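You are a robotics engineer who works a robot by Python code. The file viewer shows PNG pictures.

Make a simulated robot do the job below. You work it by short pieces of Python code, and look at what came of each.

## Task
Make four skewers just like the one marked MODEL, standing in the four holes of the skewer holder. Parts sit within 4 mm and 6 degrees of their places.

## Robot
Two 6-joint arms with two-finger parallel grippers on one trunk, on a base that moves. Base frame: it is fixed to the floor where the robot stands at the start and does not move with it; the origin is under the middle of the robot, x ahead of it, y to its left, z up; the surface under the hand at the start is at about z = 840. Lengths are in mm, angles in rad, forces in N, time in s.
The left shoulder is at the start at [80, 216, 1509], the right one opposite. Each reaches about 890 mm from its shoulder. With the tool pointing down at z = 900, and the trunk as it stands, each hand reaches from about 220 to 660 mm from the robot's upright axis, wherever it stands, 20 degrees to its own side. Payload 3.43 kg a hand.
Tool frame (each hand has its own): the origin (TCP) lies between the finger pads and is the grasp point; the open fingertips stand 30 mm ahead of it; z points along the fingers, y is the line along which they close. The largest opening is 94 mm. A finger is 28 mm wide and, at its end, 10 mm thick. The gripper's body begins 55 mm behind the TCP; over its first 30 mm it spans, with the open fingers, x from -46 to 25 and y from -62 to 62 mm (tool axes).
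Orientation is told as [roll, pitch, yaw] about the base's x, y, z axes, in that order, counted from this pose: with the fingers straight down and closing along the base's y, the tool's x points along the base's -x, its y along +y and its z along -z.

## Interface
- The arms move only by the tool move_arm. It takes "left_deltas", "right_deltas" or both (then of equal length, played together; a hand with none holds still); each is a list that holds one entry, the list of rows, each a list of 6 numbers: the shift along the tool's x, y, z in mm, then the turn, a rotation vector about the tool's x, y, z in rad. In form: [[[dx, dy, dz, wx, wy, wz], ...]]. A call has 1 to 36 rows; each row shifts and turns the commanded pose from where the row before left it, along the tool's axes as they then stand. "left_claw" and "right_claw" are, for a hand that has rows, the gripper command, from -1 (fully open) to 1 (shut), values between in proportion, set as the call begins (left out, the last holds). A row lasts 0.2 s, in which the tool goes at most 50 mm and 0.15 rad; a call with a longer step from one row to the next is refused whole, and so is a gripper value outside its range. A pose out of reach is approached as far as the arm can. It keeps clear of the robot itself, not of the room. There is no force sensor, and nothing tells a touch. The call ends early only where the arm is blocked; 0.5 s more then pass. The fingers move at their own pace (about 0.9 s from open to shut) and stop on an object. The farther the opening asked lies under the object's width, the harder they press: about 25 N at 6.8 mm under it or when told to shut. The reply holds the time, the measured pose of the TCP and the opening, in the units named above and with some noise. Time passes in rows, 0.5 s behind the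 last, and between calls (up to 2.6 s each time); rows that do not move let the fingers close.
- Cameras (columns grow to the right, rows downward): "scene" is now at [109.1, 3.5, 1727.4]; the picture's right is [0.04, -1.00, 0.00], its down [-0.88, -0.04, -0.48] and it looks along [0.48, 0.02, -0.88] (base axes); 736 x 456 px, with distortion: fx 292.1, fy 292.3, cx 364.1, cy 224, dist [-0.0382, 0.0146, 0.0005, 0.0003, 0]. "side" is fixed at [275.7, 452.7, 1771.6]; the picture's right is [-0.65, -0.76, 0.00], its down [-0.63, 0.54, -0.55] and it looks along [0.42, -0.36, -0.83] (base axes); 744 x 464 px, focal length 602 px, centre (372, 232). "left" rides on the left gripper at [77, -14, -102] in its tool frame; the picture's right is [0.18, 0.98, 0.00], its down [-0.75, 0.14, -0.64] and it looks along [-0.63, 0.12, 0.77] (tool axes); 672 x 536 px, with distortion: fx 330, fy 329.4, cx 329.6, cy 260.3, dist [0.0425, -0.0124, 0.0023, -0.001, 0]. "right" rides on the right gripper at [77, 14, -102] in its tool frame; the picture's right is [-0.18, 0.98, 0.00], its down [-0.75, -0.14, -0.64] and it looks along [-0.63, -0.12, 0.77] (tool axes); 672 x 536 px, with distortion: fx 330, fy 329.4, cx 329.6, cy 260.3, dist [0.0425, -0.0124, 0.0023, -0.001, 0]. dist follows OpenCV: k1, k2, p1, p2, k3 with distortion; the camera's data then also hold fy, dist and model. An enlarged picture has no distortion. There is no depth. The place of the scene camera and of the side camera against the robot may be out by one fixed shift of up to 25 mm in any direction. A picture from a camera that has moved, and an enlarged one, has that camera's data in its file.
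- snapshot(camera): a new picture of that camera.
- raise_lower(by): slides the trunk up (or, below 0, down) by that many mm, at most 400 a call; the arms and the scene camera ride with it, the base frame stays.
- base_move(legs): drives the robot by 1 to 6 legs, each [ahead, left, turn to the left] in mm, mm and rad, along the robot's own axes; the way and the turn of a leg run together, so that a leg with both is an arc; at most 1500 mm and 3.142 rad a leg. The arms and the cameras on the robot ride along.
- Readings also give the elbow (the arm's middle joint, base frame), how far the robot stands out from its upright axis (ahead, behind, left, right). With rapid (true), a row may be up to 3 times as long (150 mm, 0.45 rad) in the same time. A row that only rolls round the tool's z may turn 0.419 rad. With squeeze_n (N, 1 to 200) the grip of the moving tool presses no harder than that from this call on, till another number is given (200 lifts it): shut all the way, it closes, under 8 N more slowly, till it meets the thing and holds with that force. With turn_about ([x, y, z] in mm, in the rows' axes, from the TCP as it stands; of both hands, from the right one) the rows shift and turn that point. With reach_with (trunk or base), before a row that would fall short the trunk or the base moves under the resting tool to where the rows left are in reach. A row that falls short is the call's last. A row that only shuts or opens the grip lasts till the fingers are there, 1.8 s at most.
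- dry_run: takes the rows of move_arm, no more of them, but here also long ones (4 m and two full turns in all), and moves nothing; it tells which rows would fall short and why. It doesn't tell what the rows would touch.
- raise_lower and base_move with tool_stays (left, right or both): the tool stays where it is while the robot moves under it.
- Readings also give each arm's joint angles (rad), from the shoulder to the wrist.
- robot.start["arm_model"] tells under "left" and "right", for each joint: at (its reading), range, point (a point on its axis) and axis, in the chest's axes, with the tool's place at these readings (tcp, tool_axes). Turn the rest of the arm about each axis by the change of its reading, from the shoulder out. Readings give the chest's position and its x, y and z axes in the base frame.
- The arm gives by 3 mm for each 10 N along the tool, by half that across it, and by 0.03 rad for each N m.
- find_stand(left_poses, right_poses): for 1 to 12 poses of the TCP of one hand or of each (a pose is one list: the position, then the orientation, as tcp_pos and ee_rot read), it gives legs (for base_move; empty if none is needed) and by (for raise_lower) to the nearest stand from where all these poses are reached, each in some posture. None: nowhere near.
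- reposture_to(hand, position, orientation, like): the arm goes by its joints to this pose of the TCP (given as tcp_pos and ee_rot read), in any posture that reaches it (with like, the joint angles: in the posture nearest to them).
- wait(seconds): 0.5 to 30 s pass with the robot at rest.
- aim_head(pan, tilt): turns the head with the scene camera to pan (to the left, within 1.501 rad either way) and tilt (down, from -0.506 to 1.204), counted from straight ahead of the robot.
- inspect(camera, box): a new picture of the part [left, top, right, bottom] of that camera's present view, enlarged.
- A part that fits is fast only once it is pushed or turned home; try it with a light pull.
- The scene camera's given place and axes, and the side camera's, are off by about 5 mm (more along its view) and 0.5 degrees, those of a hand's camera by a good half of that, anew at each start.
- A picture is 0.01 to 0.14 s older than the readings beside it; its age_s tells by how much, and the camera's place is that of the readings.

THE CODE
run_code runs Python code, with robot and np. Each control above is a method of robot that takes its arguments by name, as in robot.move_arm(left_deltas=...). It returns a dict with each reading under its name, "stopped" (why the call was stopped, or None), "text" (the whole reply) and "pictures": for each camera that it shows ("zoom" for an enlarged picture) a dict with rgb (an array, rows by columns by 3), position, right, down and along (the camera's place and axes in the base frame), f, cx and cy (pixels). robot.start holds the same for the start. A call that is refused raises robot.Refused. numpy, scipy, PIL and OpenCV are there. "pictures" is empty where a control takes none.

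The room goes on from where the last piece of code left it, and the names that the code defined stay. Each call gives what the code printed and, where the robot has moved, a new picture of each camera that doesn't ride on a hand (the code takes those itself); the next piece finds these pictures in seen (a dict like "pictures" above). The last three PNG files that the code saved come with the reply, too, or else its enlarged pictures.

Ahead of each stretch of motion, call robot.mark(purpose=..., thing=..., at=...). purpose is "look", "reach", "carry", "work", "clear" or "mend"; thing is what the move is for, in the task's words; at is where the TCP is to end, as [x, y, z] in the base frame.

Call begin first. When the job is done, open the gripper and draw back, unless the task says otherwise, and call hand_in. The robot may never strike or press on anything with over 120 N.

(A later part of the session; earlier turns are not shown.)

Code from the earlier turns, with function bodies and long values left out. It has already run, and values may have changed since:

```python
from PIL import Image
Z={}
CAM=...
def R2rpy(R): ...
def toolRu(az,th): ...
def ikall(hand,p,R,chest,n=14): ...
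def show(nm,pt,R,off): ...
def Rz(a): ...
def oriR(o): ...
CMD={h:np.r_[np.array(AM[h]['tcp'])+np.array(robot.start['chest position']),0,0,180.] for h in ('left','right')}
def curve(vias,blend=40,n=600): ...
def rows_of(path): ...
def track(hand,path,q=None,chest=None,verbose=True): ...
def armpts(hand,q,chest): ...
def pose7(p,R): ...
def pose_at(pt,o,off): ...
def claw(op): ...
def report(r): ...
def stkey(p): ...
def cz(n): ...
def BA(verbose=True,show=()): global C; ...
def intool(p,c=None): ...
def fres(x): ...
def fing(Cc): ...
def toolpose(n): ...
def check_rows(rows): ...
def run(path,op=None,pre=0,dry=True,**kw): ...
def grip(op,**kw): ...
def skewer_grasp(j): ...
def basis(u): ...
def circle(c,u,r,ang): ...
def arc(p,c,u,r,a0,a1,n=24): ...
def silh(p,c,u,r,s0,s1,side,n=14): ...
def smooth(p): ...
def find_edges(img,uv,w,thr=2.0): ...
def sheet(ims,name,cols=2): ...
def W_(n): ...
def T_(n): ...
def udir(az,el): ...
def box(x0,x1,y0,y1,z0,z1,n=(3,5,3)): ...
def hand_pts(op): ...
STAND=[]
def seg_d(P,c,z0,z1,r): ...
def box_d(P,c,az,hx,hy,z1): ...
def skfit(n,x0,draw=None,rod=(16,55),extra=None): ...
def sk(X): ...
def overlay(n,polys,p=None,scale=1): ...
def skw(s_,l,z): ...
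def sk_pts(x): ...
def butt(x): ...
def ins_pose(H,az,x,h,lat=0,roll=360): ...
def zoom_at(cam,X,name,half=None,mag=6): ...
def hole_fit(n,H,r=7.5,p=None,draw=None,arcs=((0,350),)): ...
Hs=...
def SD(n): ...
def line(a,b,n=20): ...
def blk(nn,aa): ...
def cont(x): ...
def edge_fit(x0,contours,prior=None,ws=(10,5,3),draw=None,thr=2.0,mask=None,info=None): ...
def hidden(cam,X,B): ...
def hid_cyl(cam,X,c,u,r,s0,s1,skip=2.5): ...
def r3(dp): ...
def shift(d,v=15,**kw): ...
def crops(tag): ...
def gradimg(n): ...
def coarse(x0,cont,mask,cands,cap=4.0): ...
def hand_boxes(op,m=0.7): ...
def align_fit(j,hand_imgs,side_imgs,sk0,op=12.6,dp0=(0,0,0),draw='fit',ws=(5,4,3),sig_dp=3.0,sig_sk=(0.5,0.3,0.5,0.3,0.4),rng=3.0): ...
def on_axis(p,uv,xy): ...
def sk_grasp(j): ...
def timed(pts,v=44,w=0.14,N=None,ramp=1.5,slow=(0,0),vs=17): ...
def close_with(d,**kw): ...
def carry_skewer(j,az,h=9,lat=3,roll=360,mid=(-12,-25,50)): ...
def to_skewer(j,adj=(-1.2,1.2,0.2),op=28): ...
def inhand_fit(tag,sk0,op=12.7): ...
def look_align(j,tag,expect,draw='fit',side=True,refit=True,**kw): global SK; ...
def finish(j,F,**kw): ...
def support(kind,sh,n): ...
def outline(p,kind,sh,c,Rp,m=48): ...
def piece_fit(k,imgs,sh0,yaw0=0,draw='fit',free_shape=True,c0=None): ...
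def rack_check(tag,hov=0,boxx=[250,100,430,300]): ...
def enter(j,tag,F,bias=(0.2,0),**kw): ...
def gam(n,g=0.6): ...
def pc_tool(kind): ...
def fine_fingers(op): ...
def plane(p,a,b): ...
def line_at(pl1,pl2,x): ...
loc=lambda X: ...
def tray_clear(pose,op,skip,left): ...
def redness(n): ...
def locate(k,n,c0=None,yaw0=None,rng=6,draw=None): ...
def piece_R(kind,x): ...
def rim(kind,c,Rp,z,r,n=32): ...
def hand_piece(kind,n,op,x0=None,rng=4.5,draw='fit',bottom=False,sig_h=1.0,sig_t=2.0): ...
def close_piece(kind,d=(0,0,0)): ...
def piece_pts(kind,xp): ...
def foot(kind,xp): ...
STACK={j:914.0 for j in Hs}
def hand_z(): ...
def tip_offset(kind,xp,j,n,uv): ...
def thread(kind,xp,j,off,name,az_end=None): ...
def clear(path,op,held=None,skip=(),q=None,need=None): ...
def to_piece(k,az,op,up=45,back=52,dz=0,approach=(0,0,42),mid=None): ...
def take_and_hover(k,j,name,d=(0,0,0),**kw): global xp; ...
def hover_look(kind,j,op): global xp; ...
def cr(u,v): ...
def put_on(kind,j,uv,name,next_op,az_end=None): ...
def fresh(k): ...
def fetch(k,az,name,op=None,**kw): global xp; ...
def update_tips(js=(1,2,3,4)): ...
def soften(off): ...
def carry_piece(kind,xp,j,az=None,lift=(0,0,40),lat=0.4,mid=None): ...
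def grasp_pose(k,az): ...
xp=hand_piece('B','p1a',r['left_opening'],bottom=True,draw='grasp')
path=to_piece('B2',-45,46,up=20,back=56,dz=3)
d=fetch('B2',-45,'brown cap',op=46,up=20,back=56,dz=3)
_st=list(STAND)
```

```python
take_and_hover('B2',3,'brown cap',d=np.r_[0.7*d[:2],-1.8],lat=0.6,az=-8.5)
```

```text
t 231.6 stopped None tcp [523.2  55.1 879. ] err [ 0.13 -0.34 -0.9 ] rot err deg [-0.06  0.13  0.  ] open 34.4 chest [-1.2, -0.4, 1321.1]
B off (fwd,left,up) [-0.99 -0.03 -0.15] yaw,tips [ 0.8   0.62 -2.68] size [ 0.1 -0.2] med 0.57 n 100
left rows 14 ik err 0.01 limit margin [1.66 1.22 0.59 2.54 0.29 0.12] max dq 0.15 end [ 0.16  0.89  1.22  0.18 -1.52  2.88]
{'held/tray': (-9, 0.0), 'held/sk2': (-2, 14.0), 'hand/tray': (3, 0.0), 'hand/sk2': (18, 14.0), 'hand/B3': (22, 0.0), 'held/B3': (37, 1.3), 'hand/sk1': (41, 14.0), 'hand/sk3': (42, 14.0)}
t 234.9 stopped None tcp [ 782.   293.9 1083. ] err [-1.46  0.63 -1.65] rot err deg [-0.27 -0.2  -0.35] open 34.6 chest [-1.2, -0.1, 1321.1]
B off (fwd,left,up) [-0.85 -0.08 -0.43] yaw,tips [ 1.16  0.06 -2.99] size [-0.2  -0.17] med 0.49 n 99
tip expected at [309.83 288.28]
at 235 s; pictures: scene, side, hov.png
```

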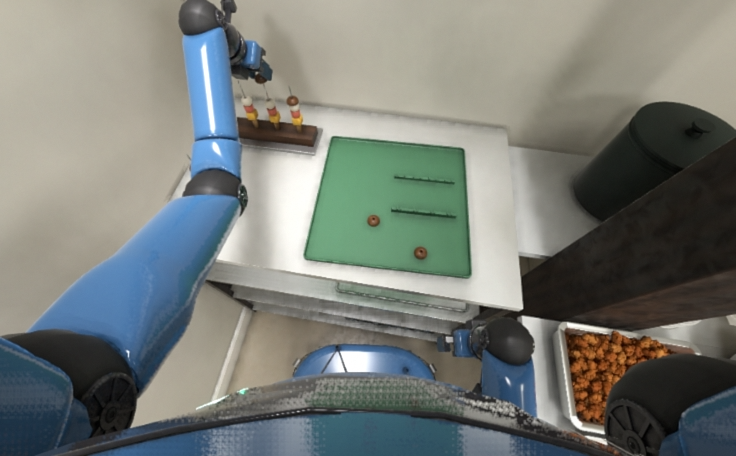

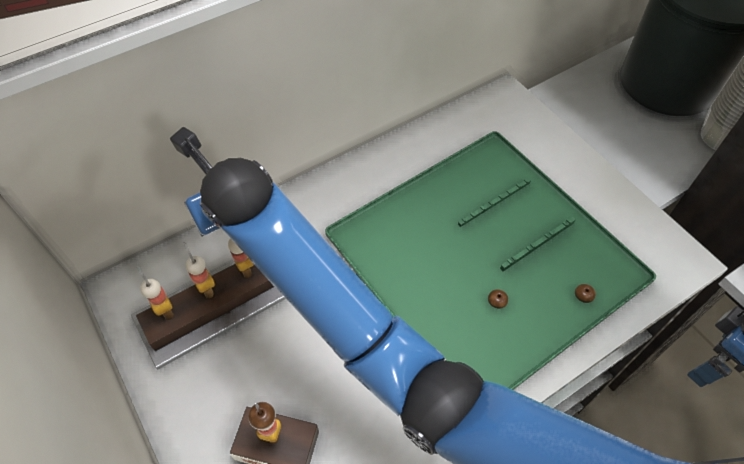

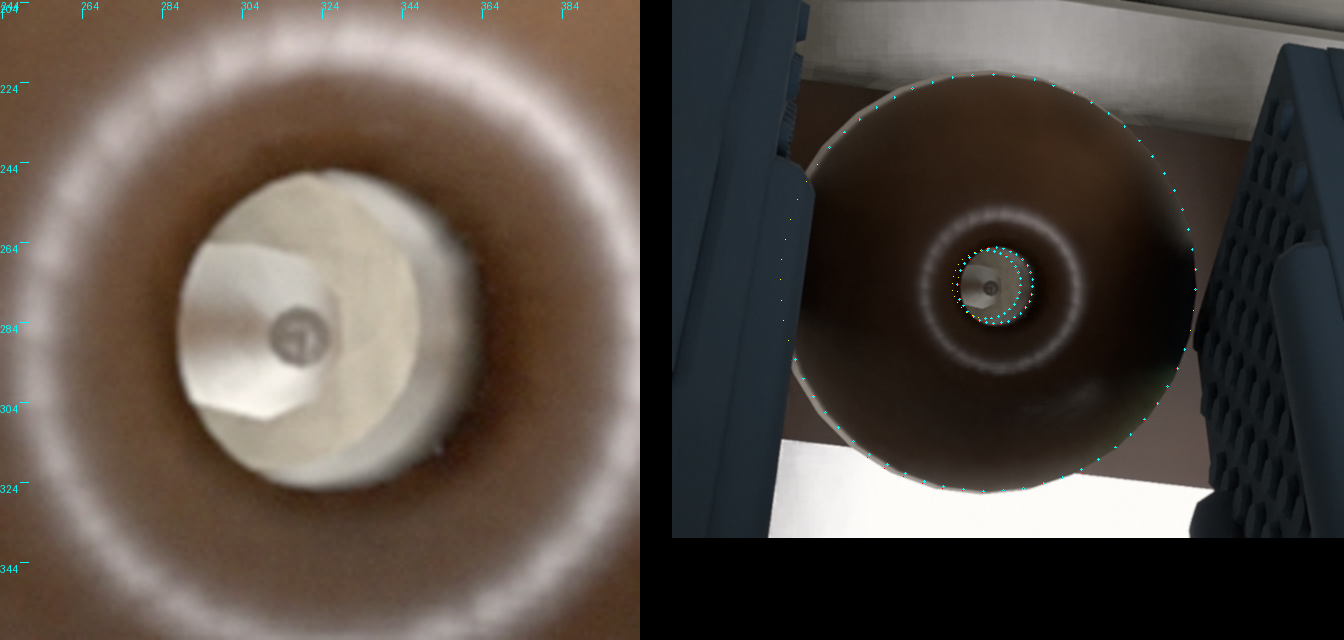

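```python
put_on('B',3,cr(299,337),'brown cap',46)
print(STACK)
b=fresh('B3')
path=to_piece('B3',-50,46,up=24,back=57,dz=3)
```

```text
tip - foot: seen [-0.37 -1.06 -7.07] by readings [-0.41 -0.31 -7.07]
left rows 7 ik err 0.01 limit margin [1.71 1.28 1.12 2.68 0.49 0.12] max dq 0.04 end [ 0.16  0.82  1.16  0.18 -1.39  2.85]
{'hand/sk3': (17, 6.7), 'hand/sk1': (24, 7.0)}
t 237.4 stopped None tcp [ 783.6  291.7 1023.4] err [ 0.09 -1.02 -0.18] rot err deg [-0.25 -0.09 -0.35] open 34.6 chest [-1.1, -0.3, 1321.0]
B off (fwd,left,up) [-0.82  0.27  0.21] yaw,tips [ 0.86 -0.49 -0.23] size [ 1.06 -0.11] med 0.36 n 85
moved in the fingers 0.73
t 238.1 stopped None tcp [ 783.7  291.9 1023. ] err [ 0.19 -0.82 -0.58] rot err deg [-0.25 -0.09 -0.35] open 45.5 chest [-1.1, -0.3, 1321.0]
{1: 986.0, 2: 986.0, 3: 1002.0, 4: 1002.0}
B3 seen by side [-0.92  0.22] 0.0 med 0.82 score 3.2
at the piece (38.7, 'bar2')
left rows 16 ik err 0.01 limit margin [1.5  1.2  0.55 2.58 0.34 0.14] max dq 0.15 end [-0.37  0.04  1.92  0.28 -1.42  2.68]
{'hand/sk2': (3, 0.0), 'hand/tray': (5, 16.0), 'hand/sk3': (12, 0.0), 'hand/sk1': (18, 0.0)}
at 238 s; pictures: scene, side, seat.png
```

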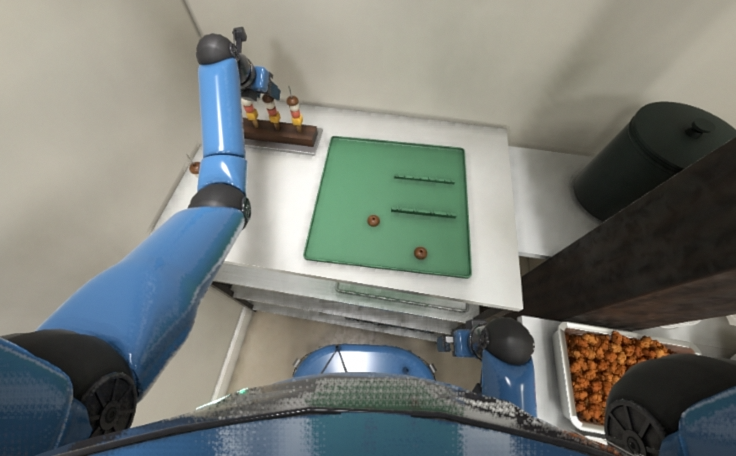

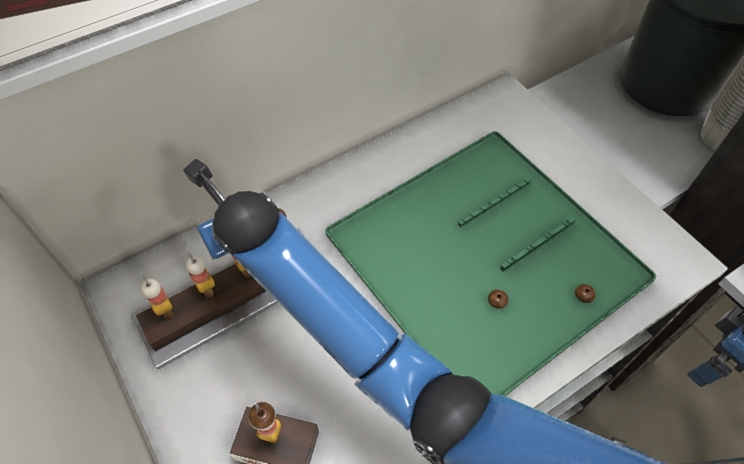

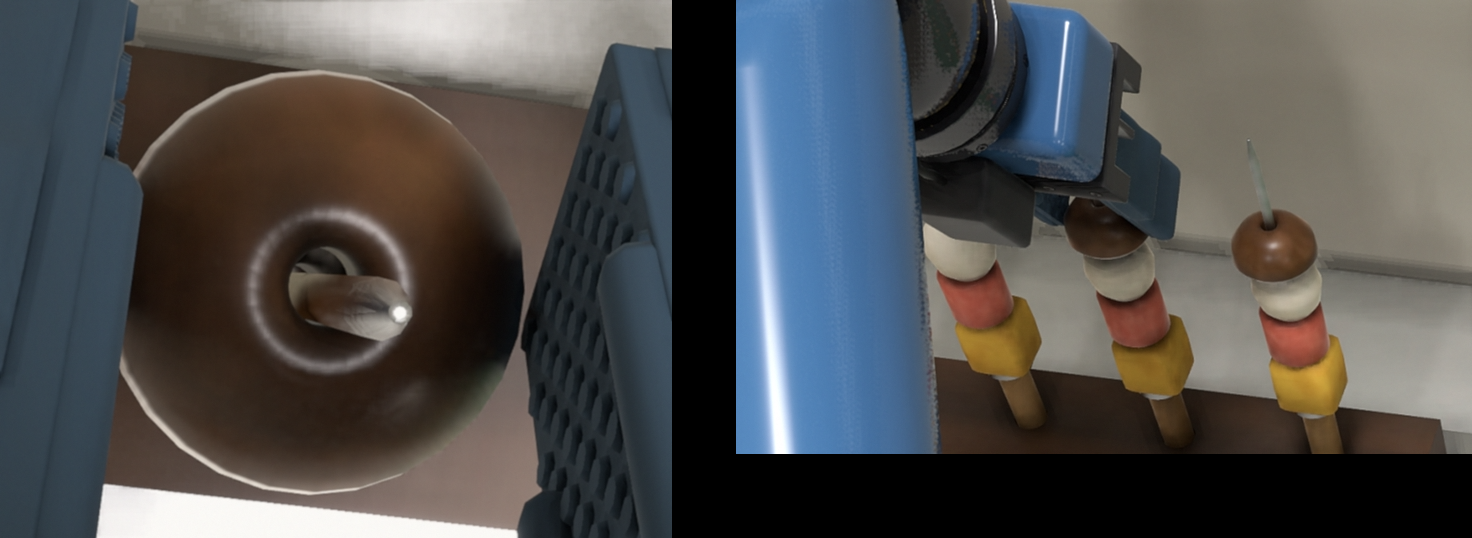

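```python
d=fetch('B3',-50,'brown cap',op=46,up=24,back=57,dz=3); print(d)
Z['c4']=zoom_at('side',Hs[3]+[0,0,80],'c4',mag=5); sheet([Image.fromarray(Z['c4']['rgb'])],'sk3')
```

```text
at the piece (38.7, 'bar2')
left rows 16 ik err 0.01 limit margin [1.5  1.2  0.55 2.58 0.34 0.14] max dq 0.15 end [-0.37  0.04  1.92  0.28 -1.42  2.68]
{'hand/sk2': (3, 0.0), 'hand/tray': (5, 16.0), 'hand/sk3': (12, 0.0), 'hand/sk1': (18, 0.0)}
t 241.7 stopped None tcp [488.1  -6.1 880.3] err [-1.62 -0.77 -1.4 ] rot err deg [-0.08 -0.19 -0.04] open 45.5 chest [-1.3, -0.4, 1321.0]
B off (fwd,left,up) [-1.36  0.57 -0.7 ] yaw,tips [-0.06  0.36 -2.88] size [-0.79 -0.22] med 0.45 n 115
[-0.44  1.41 -0.7 ]
at 242 s; pictures: scene, side, grasp.png, sk3.png
```

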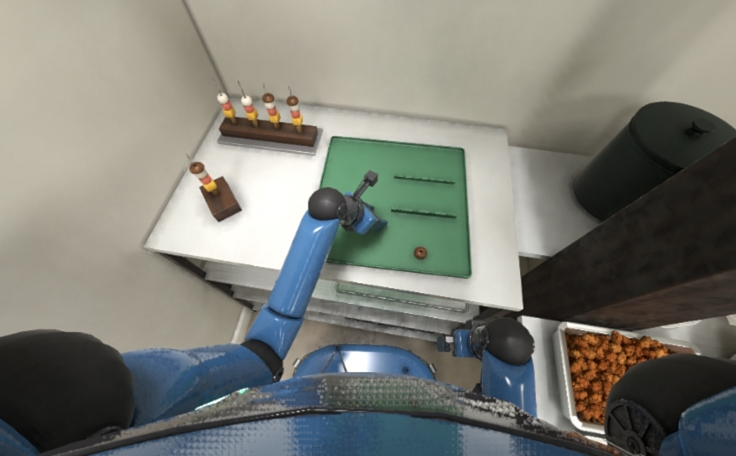

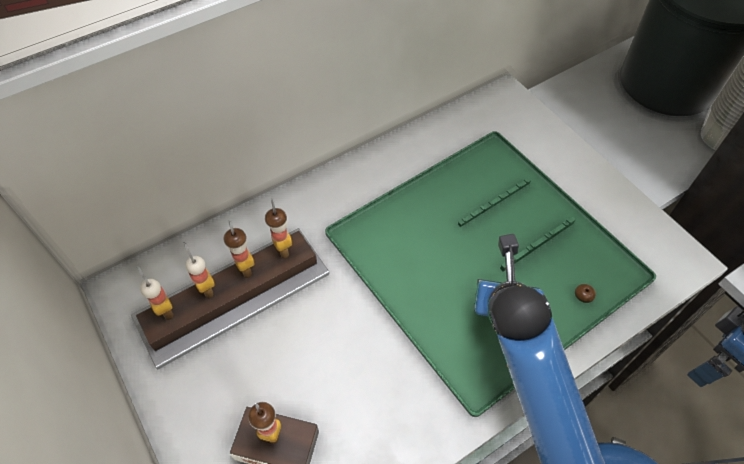

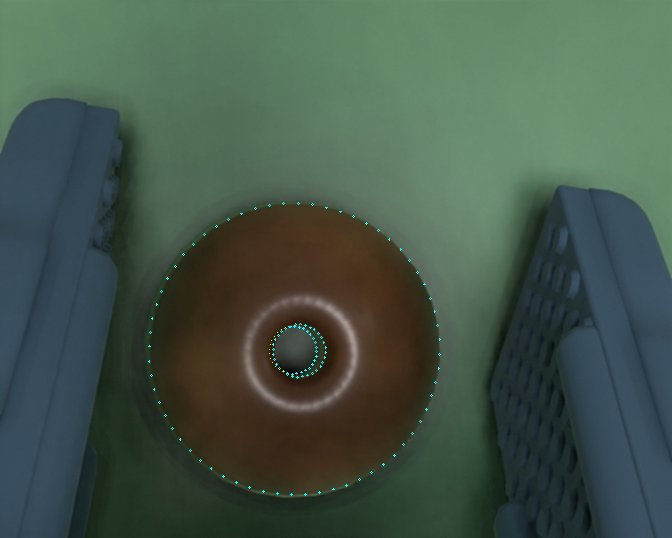

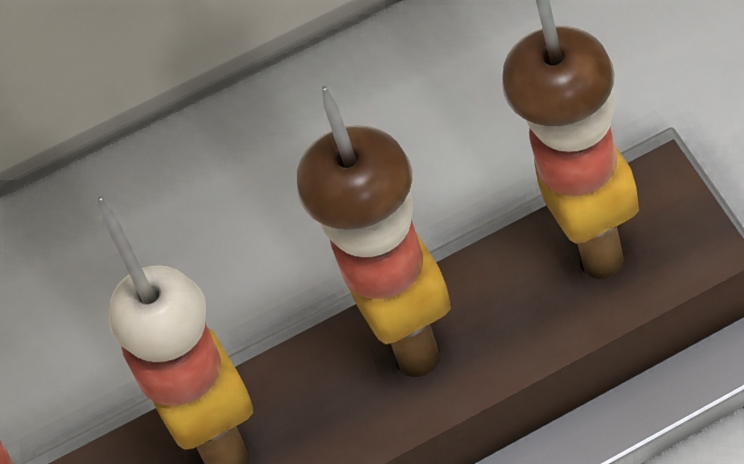

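```python
for mid in (None,np.array([690,190,1045,-22,35,0.])):
    try:
        p_,w_=carry_piece('B',xp,2,lat=0.6,mid=mid); print(np.round(p_[:,:4]).astype(int).tolist())
    except AssertionError as e: print('assert',e)
```

```text
left rows 17 ik err 0.02 limit margin [1.5  1.2  0.55 2.55 0.27 0.2 ] max dq 0.16 end [ 0.26  0.96  1.07  0.22 -1.46  2.79]
{'held/B3': (-24, 0.0), 'held/tray': (-8, 0.0), 'hand/B3': (-2, 0.0), 'held/sk1': (-2, 17.0), 'hand/tray': (5, 0.0), 'hand/sk1': (18, 17.0), 'hand/sk0': (42, 17.0), 'hand/sk2': (42, 17.0)}
[[490, -5, 882, -50], [490, -5, 887, -50], [490, -5, 904, -50], [502, 11, 928, -48], [523, 42, 945, -44], [545, 73, 960, -41], [567, 104, 975, -37], [590, 136, 990, -34], [612, 167, 1005, -30], [634, 198, 1020, -26], [656, 229, 1036, -23], [678, 260, 1051, -19], [700, 291, 1066, -15], [723, 322, 1081, -12], [750, 350, 1094, -9], [777, 361, 1096, -7], [792, 362, 1090, -7], [793, 362, 1085, -7]]
left rows 17 ik err 0.02 limit margin [1.5  1.2  0.56 2.58 0.31 0.19] max dq 0.16 end [ 0.26  0.96  1.07  0.22 -1.46  2.79]
{'held/B3': (-24, 0.0), 'held/tray': (-8, 0.0), 'hand/B3': (-2, 0.0), 'held/sk1': (-2, 17.0), 'hand/tray': (5, 0.0), 'hand/sk1': (18, 17.0), 'hand/sk2': (37, 12.0), 'held/sk2': (37, 13.0), 'held/sk3': (41, 11.0), 'hand/sk0': (42, 17.0), 'hand/sk3': (44, 10.3)}
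[[490, -5, 882, -50], [490, -5, 887, -50], [490, -5, 905, -50], [505, 9, 929, -48], [531, 35, 947, -44], [559, 62, 964, -40], [586, 88, 981, -37], [613, 115, 998, -33], [640, 142, 1014, -29], [666, 170, 1031, -25], [689, 200, 1046, -21], [706, 236, 1060, -18], [719, 273, 1072, -15], [732, 311, 1084, -12], [751, 346, 1094, -9], [776, 361, 1096, -7], [792, 362, 1090, -7], [793, 362, 1085, -7]]
at 242 s; pictures: none, as the robot has not moved
```

```python
take_and_hover('B3',2,'brown cap',d=np.r_[0.7*d[:2],-1.8],lat=0.6)
```

```text
t 243.2 stopped None tcp [487.9  -3.4 880. ] err [-1.51  0.94  0.1 ] rot err deg [-0.11 -0.33  0.02] open 34.2 chest [-1.4, -0.3, 1321.1]
B off (fwd,left,up) [-0.38 -0.09 -0.28] yaw,tips [-1.7   0.73 -2.74] size [-0.09 -0.21] med 0.61 n 99
left rows 17 ik err 0.01 limit margin [1.5  1.19 0.55 2.55 0.27 0.2 ] max dq 0.16 end [ 0.27  0.96  1.07  0.22 -1.46  2.79]
{'held/tray': (-9, 0.0), 'held/sk1': (-2, 17.0), 'hand/tray': (3, 0.0), 'hand/sk1': (18, 17.0), 'hand/sk0': (41, 17.0), 'hand/sk2': (42, 17.0)}
t 247.0 stopped None tcp [ 791.6  363.2 1082.5] err [-0.6   0.47 -2.28] rot err deg [-0.11 -0.11 -0.09] open 34.2 chest [-1.2, -0.2, 1321.0]
B off (fwd,left,up) [-0.22 -0.17 -0.68] yaw,tips [-1.28  0.11 -3.01] size [-0.4  -0.18] med 0.58 n 98
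tip expected at [315.84 283.06]
at 247 s; pictures: scene, side, hov.png
```

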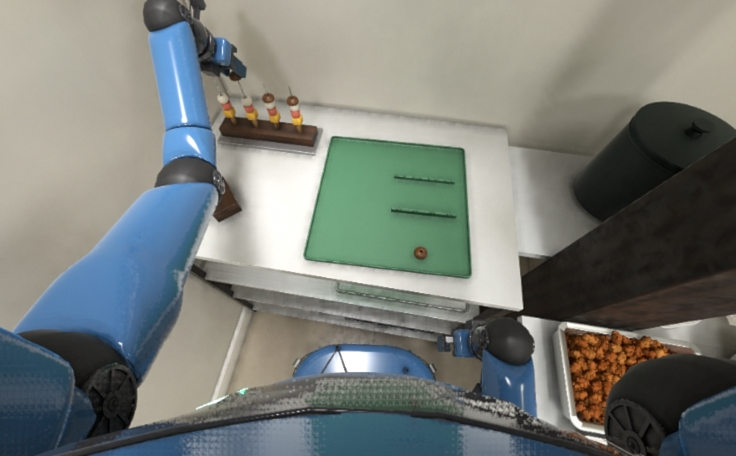

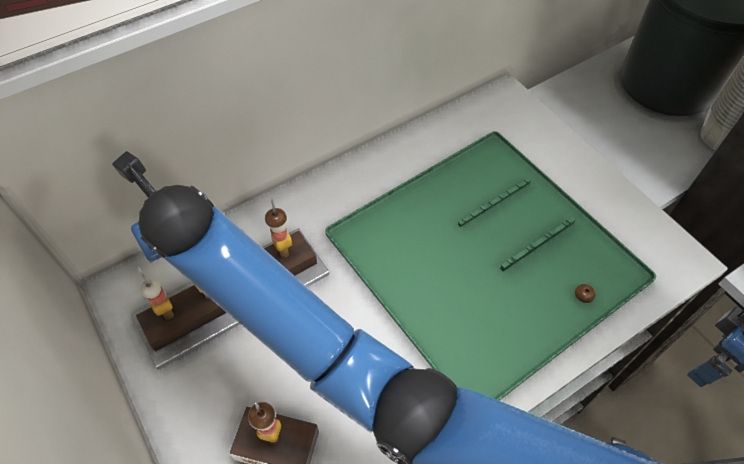

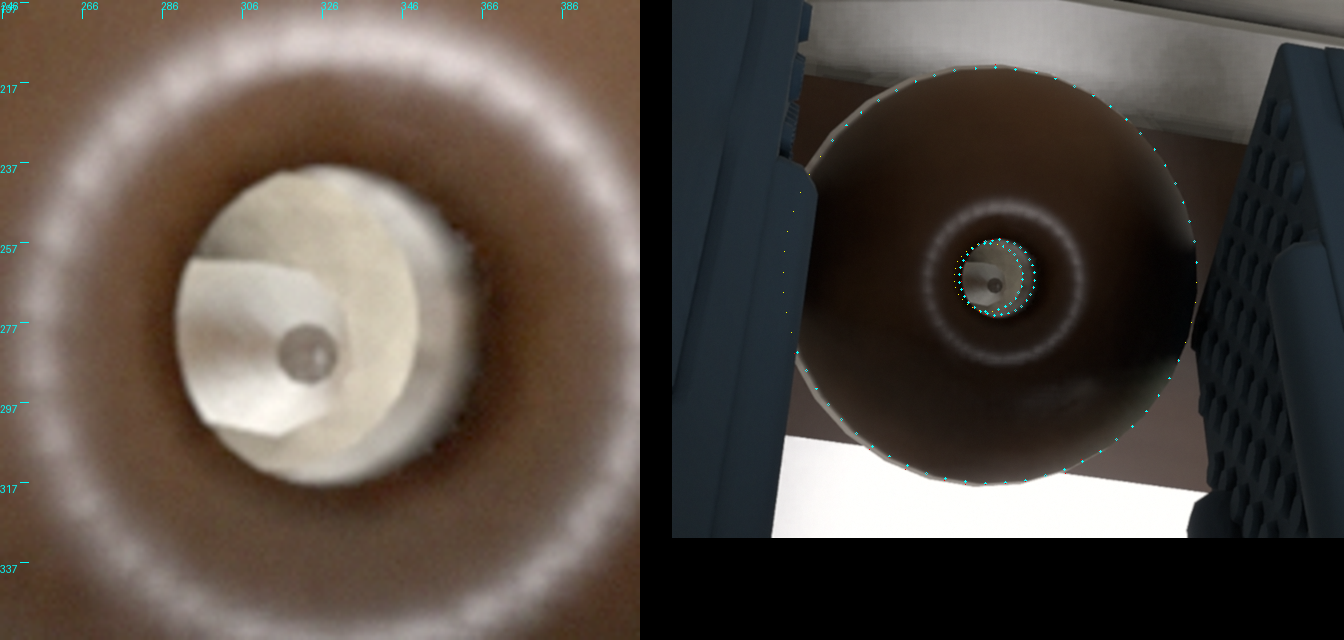

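```python
put_on('B',2,cr(307,354),'brown cap',46)
print(STACK)
b=fresh('B4')
for az in (-60,-65,-70,-75):
    try: path=to_piece('B4',az,46,up=32,back=58,dz=3)
    except AssertionError as e: print(az,'assert',e)
```

```text
tip - foot: seen [-0.72 -1.23 -6.9 ] by readings [-0.55 -0.65 -6.9 ]
left rows 7 ik err 0.01 limit margin [1.6  1.2  0.97 2.63 0.54 0.21] max dq 0.04 end [ 0.26  0.9   1.01  0.23 -1.33  2.76]
{'hand/sk2': (17, 7.0), 'hand/sk0': (24, 7.0)}
t 248.9 stopped None tcp [ 789.9  360.9 1022.6] err [-1.98 -1.27 -1.28] rot err deg [-0.09 -0.34 -0.17] open 34.2 chest [-1.4, -0.4, 1321.1]
B off (fwd,left,up) [-0.22  0.23 -0.25] yaw,tips [-1.25 -0.32 -0.03] size [ 0.74 -0.1 ] med 0.50 n 83
moved in the fingers 0.59
t 249.9 stopped None tcp [ 790.9  360.9 1020.9] err [-0.98 -1.27 -2.98] rot err deg [-0.08 -0.23 -0.17] open 46.2 chest [-1.1, -0.3, 1321.0]
{1: 986.0, 2: 1002.0, 3: 1002.0, 4: 1002.0}
B4 seen by side [-0.8 -0.6] -0.0 med 0.94 score 3.0
at the piece (12.8, 'rim')
left rows 21 ik err 0.02 limit margin [1.13 1.19 0.46 2.57 0.28 0.13] max dq 0.18 end [-0.73  0.03  1.93  0.18 -1.39  2.85]
{'hand/sk1': (3, 0.0), 'hand/tray': (5, 21.0), 'hand/sk2': (11, 0.0), 'hand/sk0': (18, 0.0)}
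at the piece (12.1, 'rim')
left rows 21 ik err 0.02 limit margin [1.16 1.2  0.47 2.54 0.27 0.23] max dq 0.18 end [-0.71  0.05  1.92  0.24 -1.41  2.74]
{'hand/sk1': (3, 0.0), 'hand/tray': (5, 21.0), 'hand/sk2': (11, 0.0), 'hand/sk0': (18, 0.0)}
at the piece (11.7, 'rim')
left rows 21 ik err 0.02 limit margin [1.19 1.21 0.49 2.51 0.26 0.23] max dq 0.18 end [-0.68  0.06  1.91  0.3  -1.43  2.64]
{'hand/sk1': (3, 0.0), 'hand/tray': (5, 21.0), 'hand/sk2': (11, 0.0), 'hand/sk0': (18, 0.0)}
at the piece (11.5, 'rim')
left rows 21 ik err 0.02 limit margin [1.21 1.23 0.5  2.48 0.25 0.23] max dq 0.18 end [-0.65  0.08  1.89  0.36 -1.46  2.54]
{'hand/sk1': (3, 0.0), 'hand/tray': (5, 21.0), 'hand/sk2': (11, 0.0), 'hand/sk0': (18, 0.0)}
at 250 s; pictures: scene, side, seat.png
```

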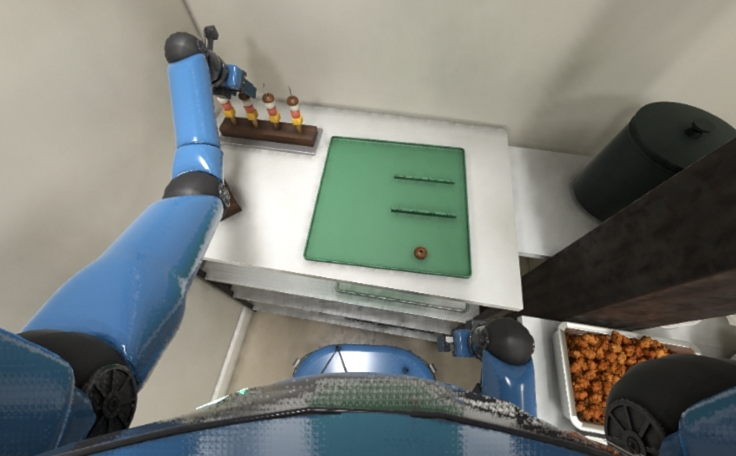

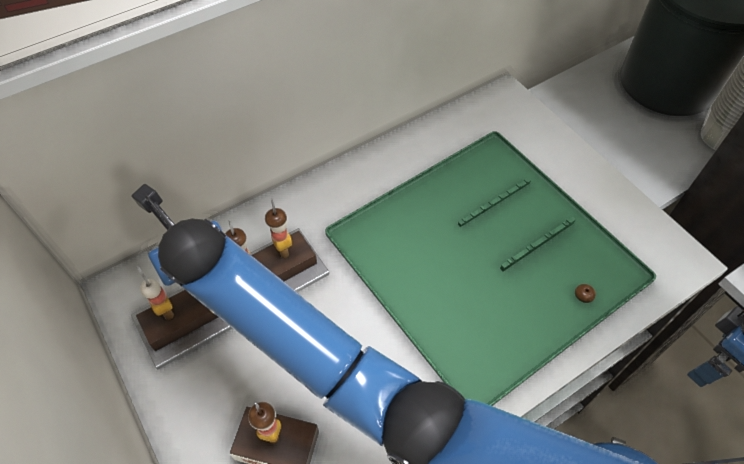

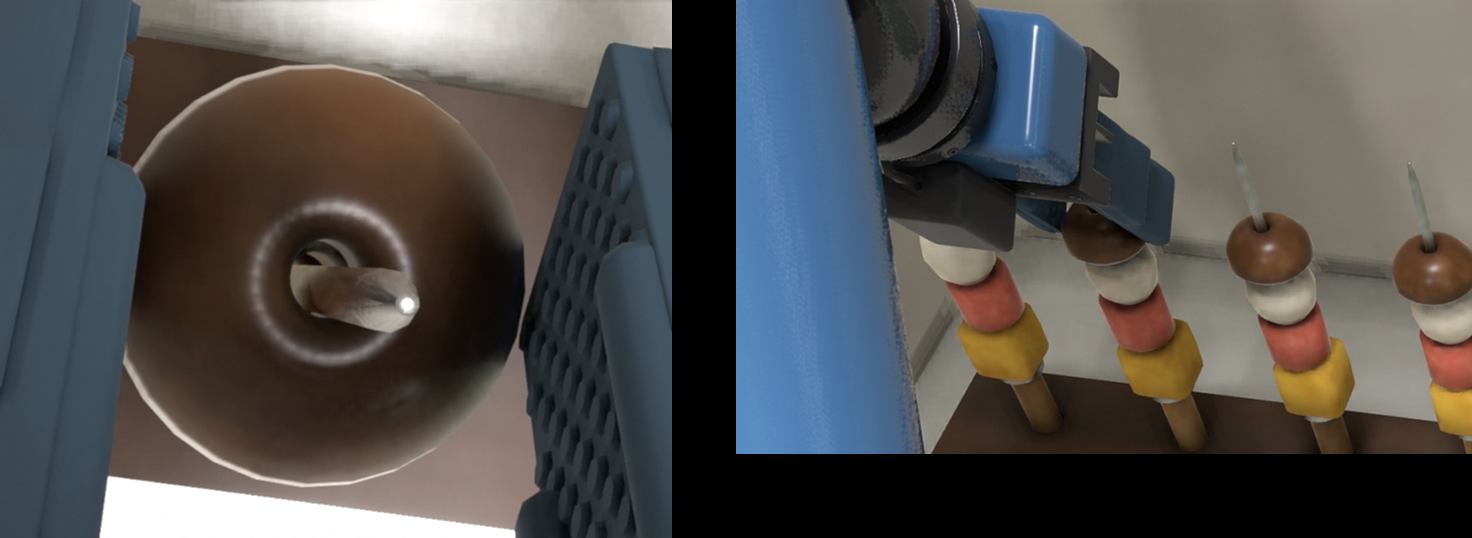

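```python
d=fetch('B4',-66,'brown cap',op=46,up=32,back=58,dz=3); print(d)
Z['c4']=zoom_at('side',Hs[2]+[0,0,80],'c4',mag=5); sheet([Image.fromarray(Z['c4']['rgb'])],'sk2')
for mid in (None,np.array([660,200,1050,-27,35,0.])):
    try:
        p_,w_=carry_piece('B',xp,1,lat=0.6,mid=mid); print(np.round(p_[:,:4]).astype(int).tolist())
    except AssertionError as e: print('assert',e)
```

```text
at the piece (12.0, 'rim')
left rows 21 ik err 0.02 limit margin [1.17 1.2  0.48 2.54 0.27 0.23] max dq 0.18 end [-0.7   0.05  1.92  0.26 -1.41  2.72]
{'hand/sk1': (3, 0.0), 'hand/tray': (5, 21.0), 'hand/sk2': (11, 0.0), 'hand/sk0': (18, 0.0)}
t 254.5 stopped None tcp [ 401.2 -126.2  880.4] err [-1.54 -0.97 -1.3 ] rot err deg [ 0.14 -0.19  0.18] open 46.2 chest [-1.2, -0.5, 1321.1]
B off (fwd,left,up) [-1.28  0.07 -0.31] yaw,tips [ 1.19  0.71 -2.8 ] size [-0.17 -0.23] med 0.52 n 114
[-0.45  1.2  -0.31]
left rows 21 ik err 0.02 limit margin [1.17 1.08 0.46 2.49 0.2  0.26] max dq 0.21 end [ 0.37  1.08  0.82  0.28 -1.36  2.66]
{'held/B4': (-23, 0.0), 'held/tray': (-8, 0.0), 'hand/B4': (-2, 0.0), 'held/sk0': (-2, 21.0), 'hand/tray': (5, 0.0), 'hand/sk0': (17, 21.0), 'hand/sk1': (42, 21.0)}
[[403, -125, 882, -66], [403, -125, 887, -66], [403, -125, 906, -66], [417, -103, 928, -64], [439, -69, 940, -60], [461, -34, 951, -56], [483, 1, 962, -53], [506, 36, 973, -49], [528, 71, 984, -45], [550, 106, 995, -42], [573, 141, 1007, -38], [595, 176, 1018, -34], [617, 211, 1029, -31], [640, 246, 1040, -27], [662, 281, 1051, -23], [684, 316, 1062, -20], [707, 351, 1073, -16], [729, 385, 1084, -12], [756, 418, 1094, -9], [784, 432, 1096, -7], [801, 433, 1090, -7], [802, 433, 1085, -7]]
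left rows 21 ik err 0.02 limit margin [1.17 1.08 0.5  2.54 0.23 0.26] max dq 0.21 end [ 0.37  1.08  0.82  0.28 -1.36  2.66]
{'held/B4': (-23, 0.0), 'held/tray': (-8, 0.0), 'hand/B4': (-2, 0.0), 'held/sk0': (-2, 21.0), 'hand/tray': (5, 0.0), 'hand/sk0': (17, 21.0), 'held/sk1': (41, 17.3), 'hand/sk1': (42, 17.7)}
[[403, -125, 882, -66], [403, -125, 887, -66], [403, -125, 906, -66], [419, -105, 929, -64], [444, -73, 942, -60], [470, -41, 955, -56], [495, -8, 968, -52], [521, 24, 981, -48], [546, 56, 993, -44], [572, 89, 1006, -40], [597, 121, 1019, -36], [623, 154, 1031, -33], [647, 187, 1043, -29], [669, 223, 1054, -25], [686, 261, 1063, -22], [702, 300, 1071, -18], [719, 339, 1080, -15], [736, 378, 1088, -12], [757, 415, 1095, -9], [784, 432, 1096, -7], [801, 433, 1090, -7], [802, 433, 1085, -7]]
at 255 s; pictures: scene, side, grasp.png, sk2.png
```

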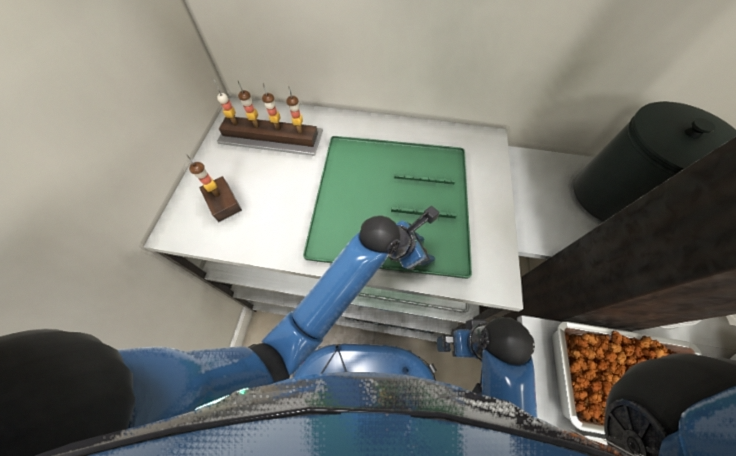

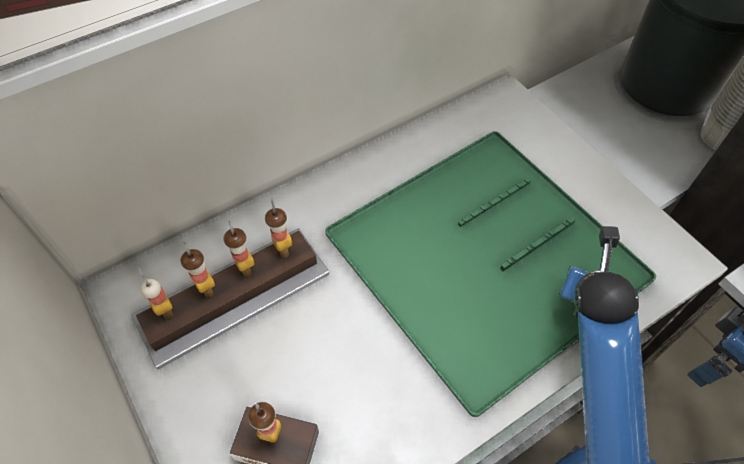

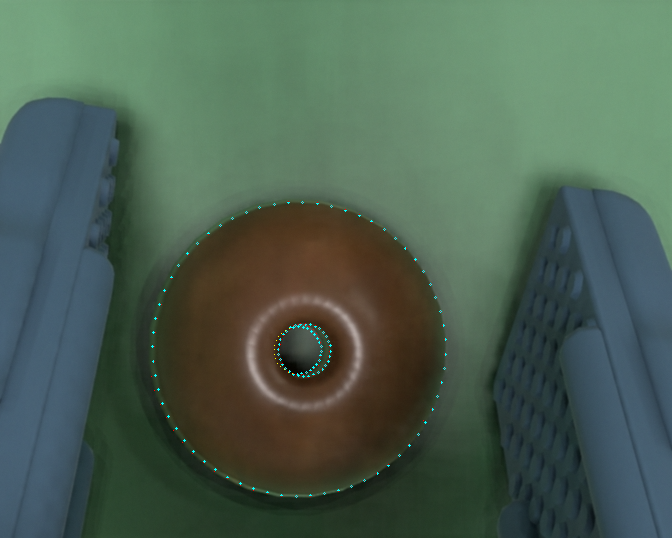

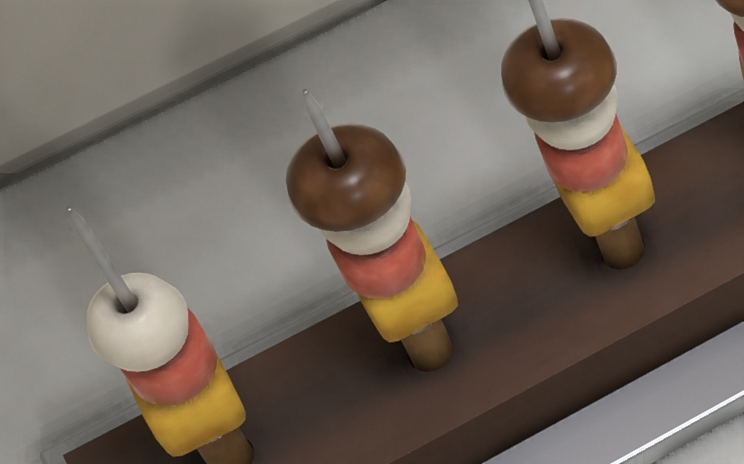

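```python
take_and_hover('B4',1,'brown cap',d=np.r_[0.7*d[:2],-1.6],lat=0.6)
```

```text
t 255.6 stopped None tcp [ 402.2 -123.2  877.1] err [-0.22  1.19 -3.  ] rot err deg [ 0.11 -0.26 -0.19] open 34.5 chest [-1.3, -0.3, 1321.1]
B off (fwd,left,up) [-0.03 -0.08  0.13] yaw,tips [-1.88  0.63 -2.58] size [ 0.54 -0.22] med 0.50 n 98
left rows 21 ik err 0.02 limit margin [1.17 1.09 0.46 2.49 0.21 0.26] max dq 0.21 end [ 0.37  1.08  0.83  0.28 -1.36  2.66]
{'held/tray': (-9, 0.0), 'held/sk0': (-2, 21.0), 'hand/tray': (4, 0.0), 'hand/sk0': (17, 21.0), 'hand/sk1': (43, 21.0)}
t 260.1 stopped None tcp [ 801.5  433.5 1081.9] err [ 0.61  0.52 -2.47] rot err deg [-0.02 -0.12 -0.2 ] open 34.5 chest [-1.0, -0.2, 1321.0]
B off (fwd,left,up) [ 0.18 -0.15  0.05] yaw,tips [-2.62 -0.3  -2.6 ] size [ 0.06 -0.16] med 0.52 n 99
tip expected at [317.1  289.13]
at 260 s; pictures: scene, side, hov.png
```

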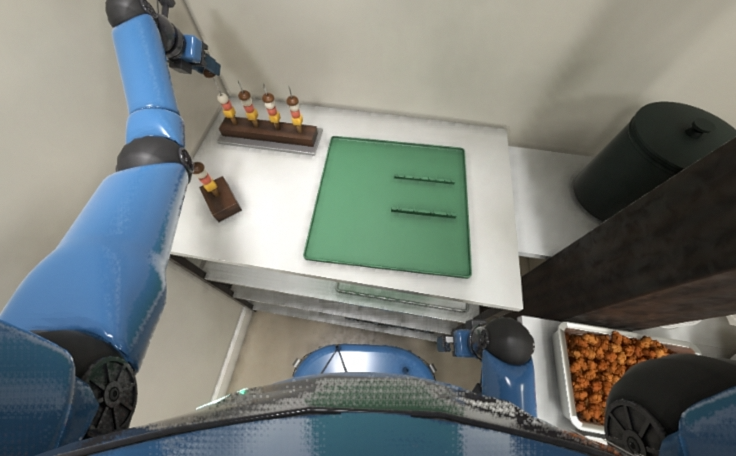

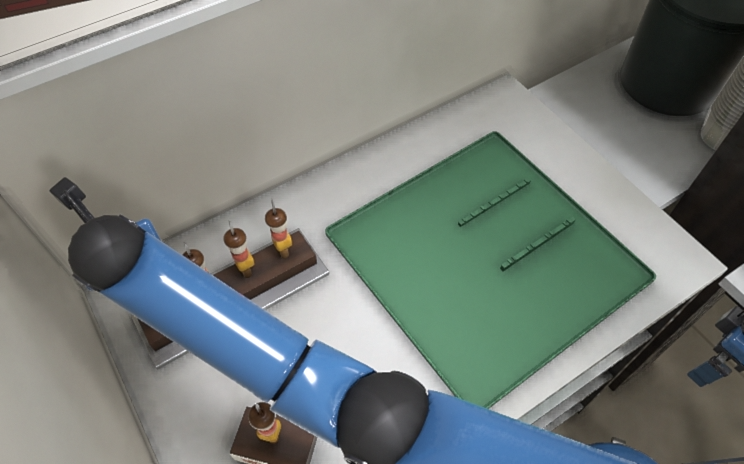

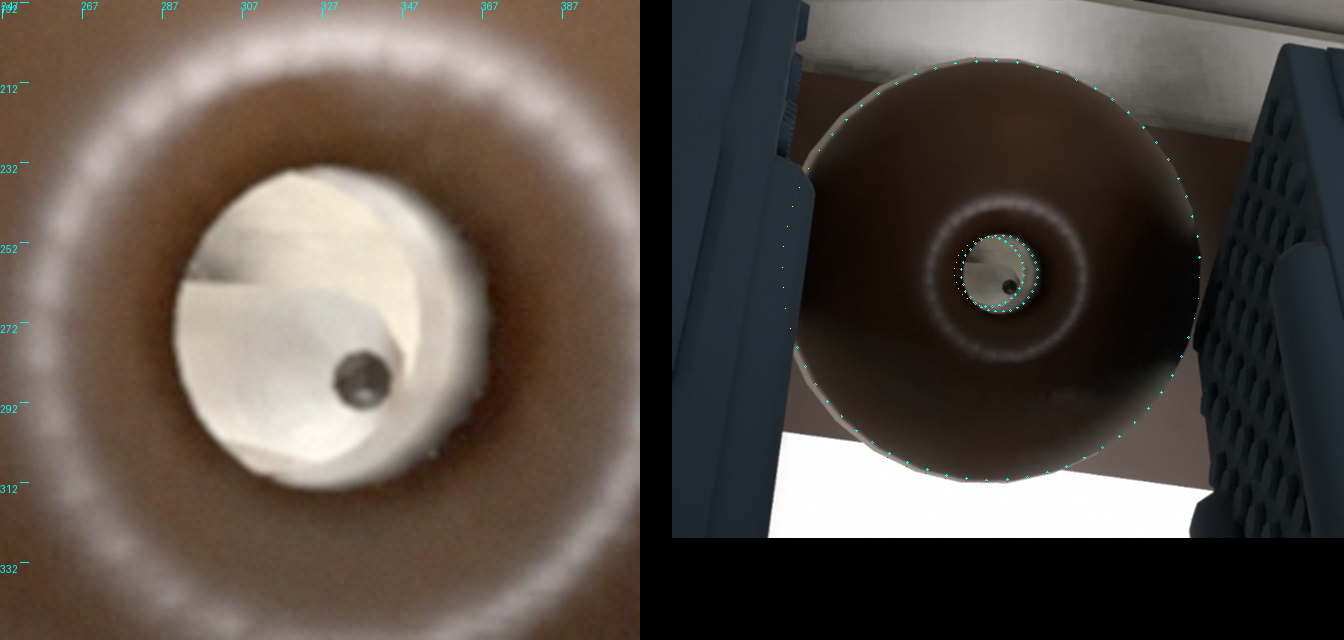

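```python
put_on('B',1,cr(362,380),'brown cap',46)
print(STACK)
c0=CMD['left']
out=c0+np.r_[-58*udir(c0[3],0)+[0,0,45],0,0,0]
for end in (np.array([640,250,1130,-20,35,0.]),np.array([600,150,1110,-25,35,0.])):
    p_=timed(curve([c0,out,end],blend=[20]),slow=(0,15))
    try: clear(p_,46); print(np.round(p_[:,:4]).astype(int).tolist())
    except AssertionError as e: print('assert',e)
```

```text
tip - foot: seen [-1.26 -2.46 -7.31] by readings [-1.51 -0.7  -7.31]
left rows 7 ik err 0.02 limit margin [1.5  1.09 0.71 2.57 0.64 0.33] max dq 0.04 end [ 0.36  1.02  0.75  0.29 -1.23  2.63]
{'hand/sk1': (16, 6.7)}
t 262.0 stopped None tcp [ 798.9  429.6 1022.5] err [-1.3  -1.47 -0.55] rot err deg [-0.11 -0.11 -0.38] open 34.5 chest [-1.0, -0.2, 1321.0]
B off (fwd,left,up) [ 0.19 -0.14 -0.05] yaw,tips [-2.09  0.27 -2.62] size [-0.05 -0.15] med 0.41 n 80
moved in the fingers 0.10
t 262.7 stopped None tcp [ 799.1  429.6 1022.2] err [-1.1  -1.47 -0.85] rot err deg [-0.02 -0.12 -0.31] open 45.6 chest [-1.1, -0.2, 1321.0]
{1: 1002.0, 2: 1002.0, 3: 1002.0, 4: 1002.0}
left rows 10 ik err 0.01 limit margin [1.47 1.14 0.67 2.55 0.02 0.16] max dq 0.23 end [ 0.16  0.65  1.9   0.31 -1.98  2.84]
{'hand/sk0': (2, 0.0), 'hand/sk1': (11, 0.0), 'arm/shelf': (21, 10.0)}
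[[800, 431, 1023, -7], [790, 432, 1031, -7], [761, 436, 1054, -7], [734, 418, 1073, -9], [714, 386, 1085, -11], [696, 352, 1096, -13], [677, 318, 1107, -15], [660, 287, 1118, -18], [649, 267, 1125, -19], [642, 254, 1129, -20], [640, 250, 1130, -20]]
left rows 12 ik err 0.02 limit margin [1.47 1.14 0.51 2.56 0.01 0.09] max dq 0.24 end [-0.04  0.53  2.05  0.25 -2.    2.91]
{'hand/sk0': (2, 0.0), 'hand/sk1': (11, 0.0), 'arm/shelf': (41, 11.7)}
[[800, 431, 1023, -7], [789, 432, 1032, -7], [759, 436, 1055, -7], [731, 413, 1071, -9], [712, 376, 1077, -11], [694, 339, 1082, -13], [675, 302, 1088, -16], [657, 265, 1093, -18], [638, 228, 1099, -20], [621, 192, 1104, -22], [609, 168, 1107, -24], [602, 155, 1109, -25], [600, 150, 1110, -25]]
at 263 s; pictures: scene, side, seat.png
```

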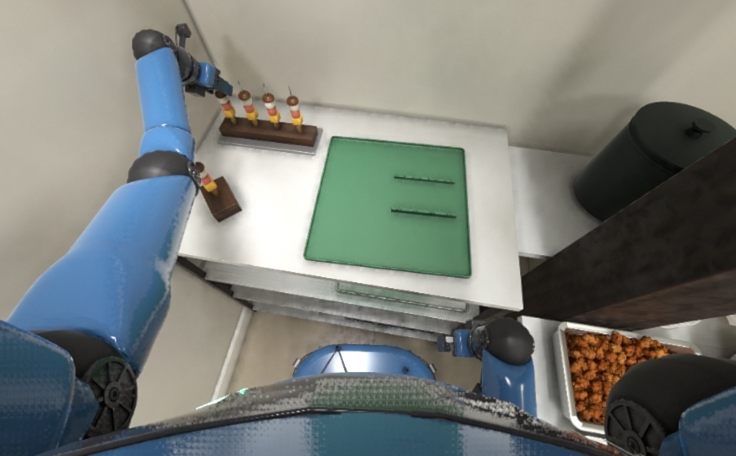

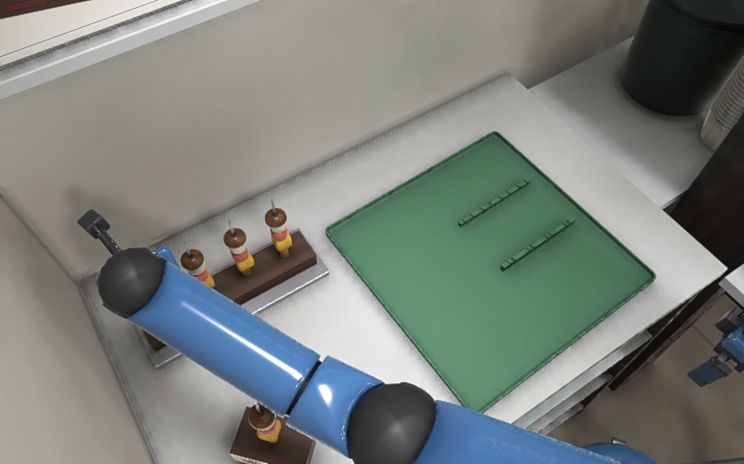

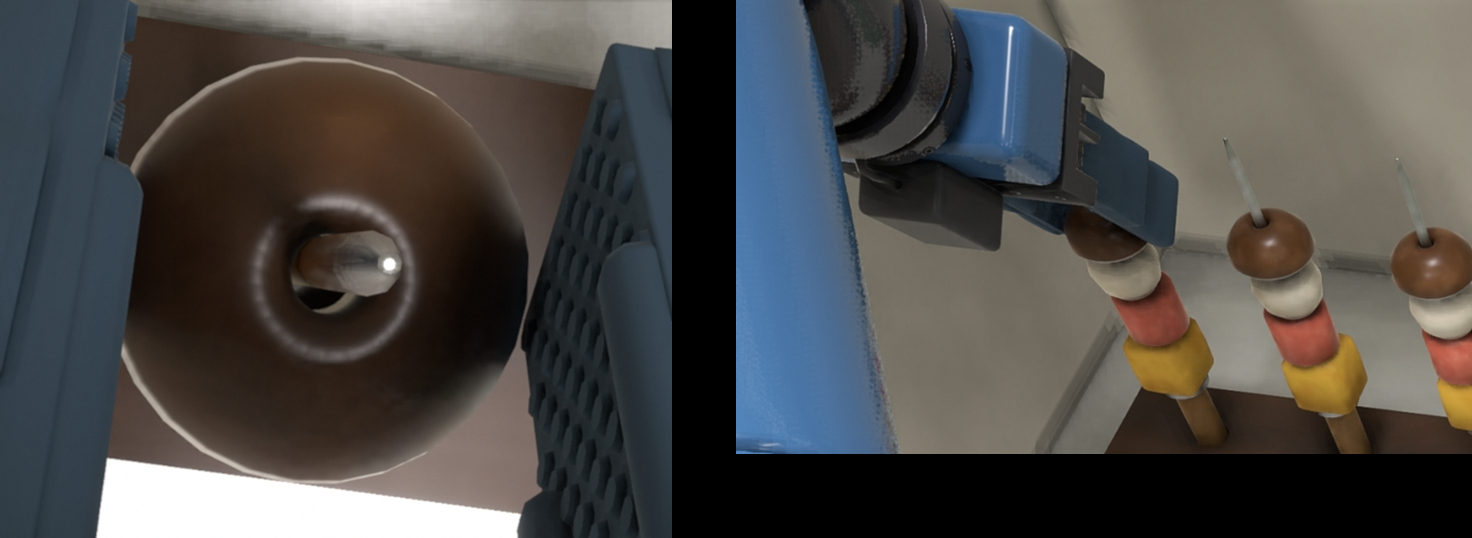

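```python
for end in (np.array([620,140,1020,-28,35,0.]),np.array([640,170,1030,-25,35,0.])):
    p_=timed(curve([c0,out,end],blend=[18]),slow=(0,15))
    try: clear(p_,46); print(np.round(p_[:,:4]).astype(int).tolist())
    except AssertionError as e: print('assert',e)
```

```text
left rows 12 ik err 0.01 limit margin [1.47 1.14 0.67 2.56 0.27 0.19] max dq 0.24 end [-0.05  0.41  1.9   0.25 -1.73  2.81]
{'hand/sk0': (2, 0.0), 'hand/sk1': (11, 0.0)}
[[800, 431, 1023, -7], [789, 432, 1032, -7], [759, 436, 1055, -7], [732, 411, 1063, -9], [716, 373, 1058, -12], [700, 335, 1051, -15], [684, 296, 1045, -17], [669, 258, 1039, -20], [653, 220, 1033, -22], [638, 183, 1027, -25], [628, 159, 1023, -27], [622, 145, 1021, -28], [620, 140, 1020, -28]]
left rows 11 ik err 0.02 limit margin [1.47 1.14 0.71 2.56 0.27 0.19] max dq 0.24 end [ 0.01  0.46  1.84  0.25 -1.73  2.81]
{'hand/sk0': (2, 0.0), 'hand/sk1': (11, 0.0)}
[[800, 431, 1023, -7], [789, 433, 1032, -7], [759, 436, 1056, -7], [732, 409, 1063, -9], [717, 370, 1058, -12], [702, 331, 1053, -14], [687, 292, 1047, -17], [672, 253, 1042, -20], [657, 214, 1036, -22], [647, 189, 1033, -24], [642, 175, 1031, -25], [640, 170, 1030, -25]]
at 263 s; pictures: none, as the robot has not moved
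```

```python
end=np.array([620,140,1020,-28,35,0.]); p_=timed(curve([c0,out,end],blend=[18]),slow=(0,15))
robot.mark(purpose='clear',thing='skewers',at=[float(x) for x in end[:3]]); r=run(p_)
ims=[]
for cam,mag in (('side',6),('scene',9)):
    row=[]
    for n,P in [('m',np.array([540,415,965.]))]+[(str(j),np.r_[Hs[j][:2],965.]) for j in (1,2,3,4)]:
        nm='fin_'+cam+n; Z[nm]=zoom_at(cam,P,nm,mag=mag); CAM[nm]=cam
        im=Image.fromarray(Z[nm]['rgb']); w,h=im.size; row.append(im.crop((w//2-170,0,w//2+170,h)))
    W=Image.new('RGB',(340*5,row[0].size[1]))
    for i,im in enumerate(row): W.paste(im,(340*i,0))
    W.save('final_'+cam+'.png')
```

```text
t 265.4 stopped None tcp [ 618.   141.4 1017.8] err [-2.   1.4 -2.2] rot err deg [-0.14 -0.06  0.05] open 45.6 chest [-1.3, -0.4, 1321.0]
at 265 s; pictures: scene, side, final_side.png, final_scene.png
```

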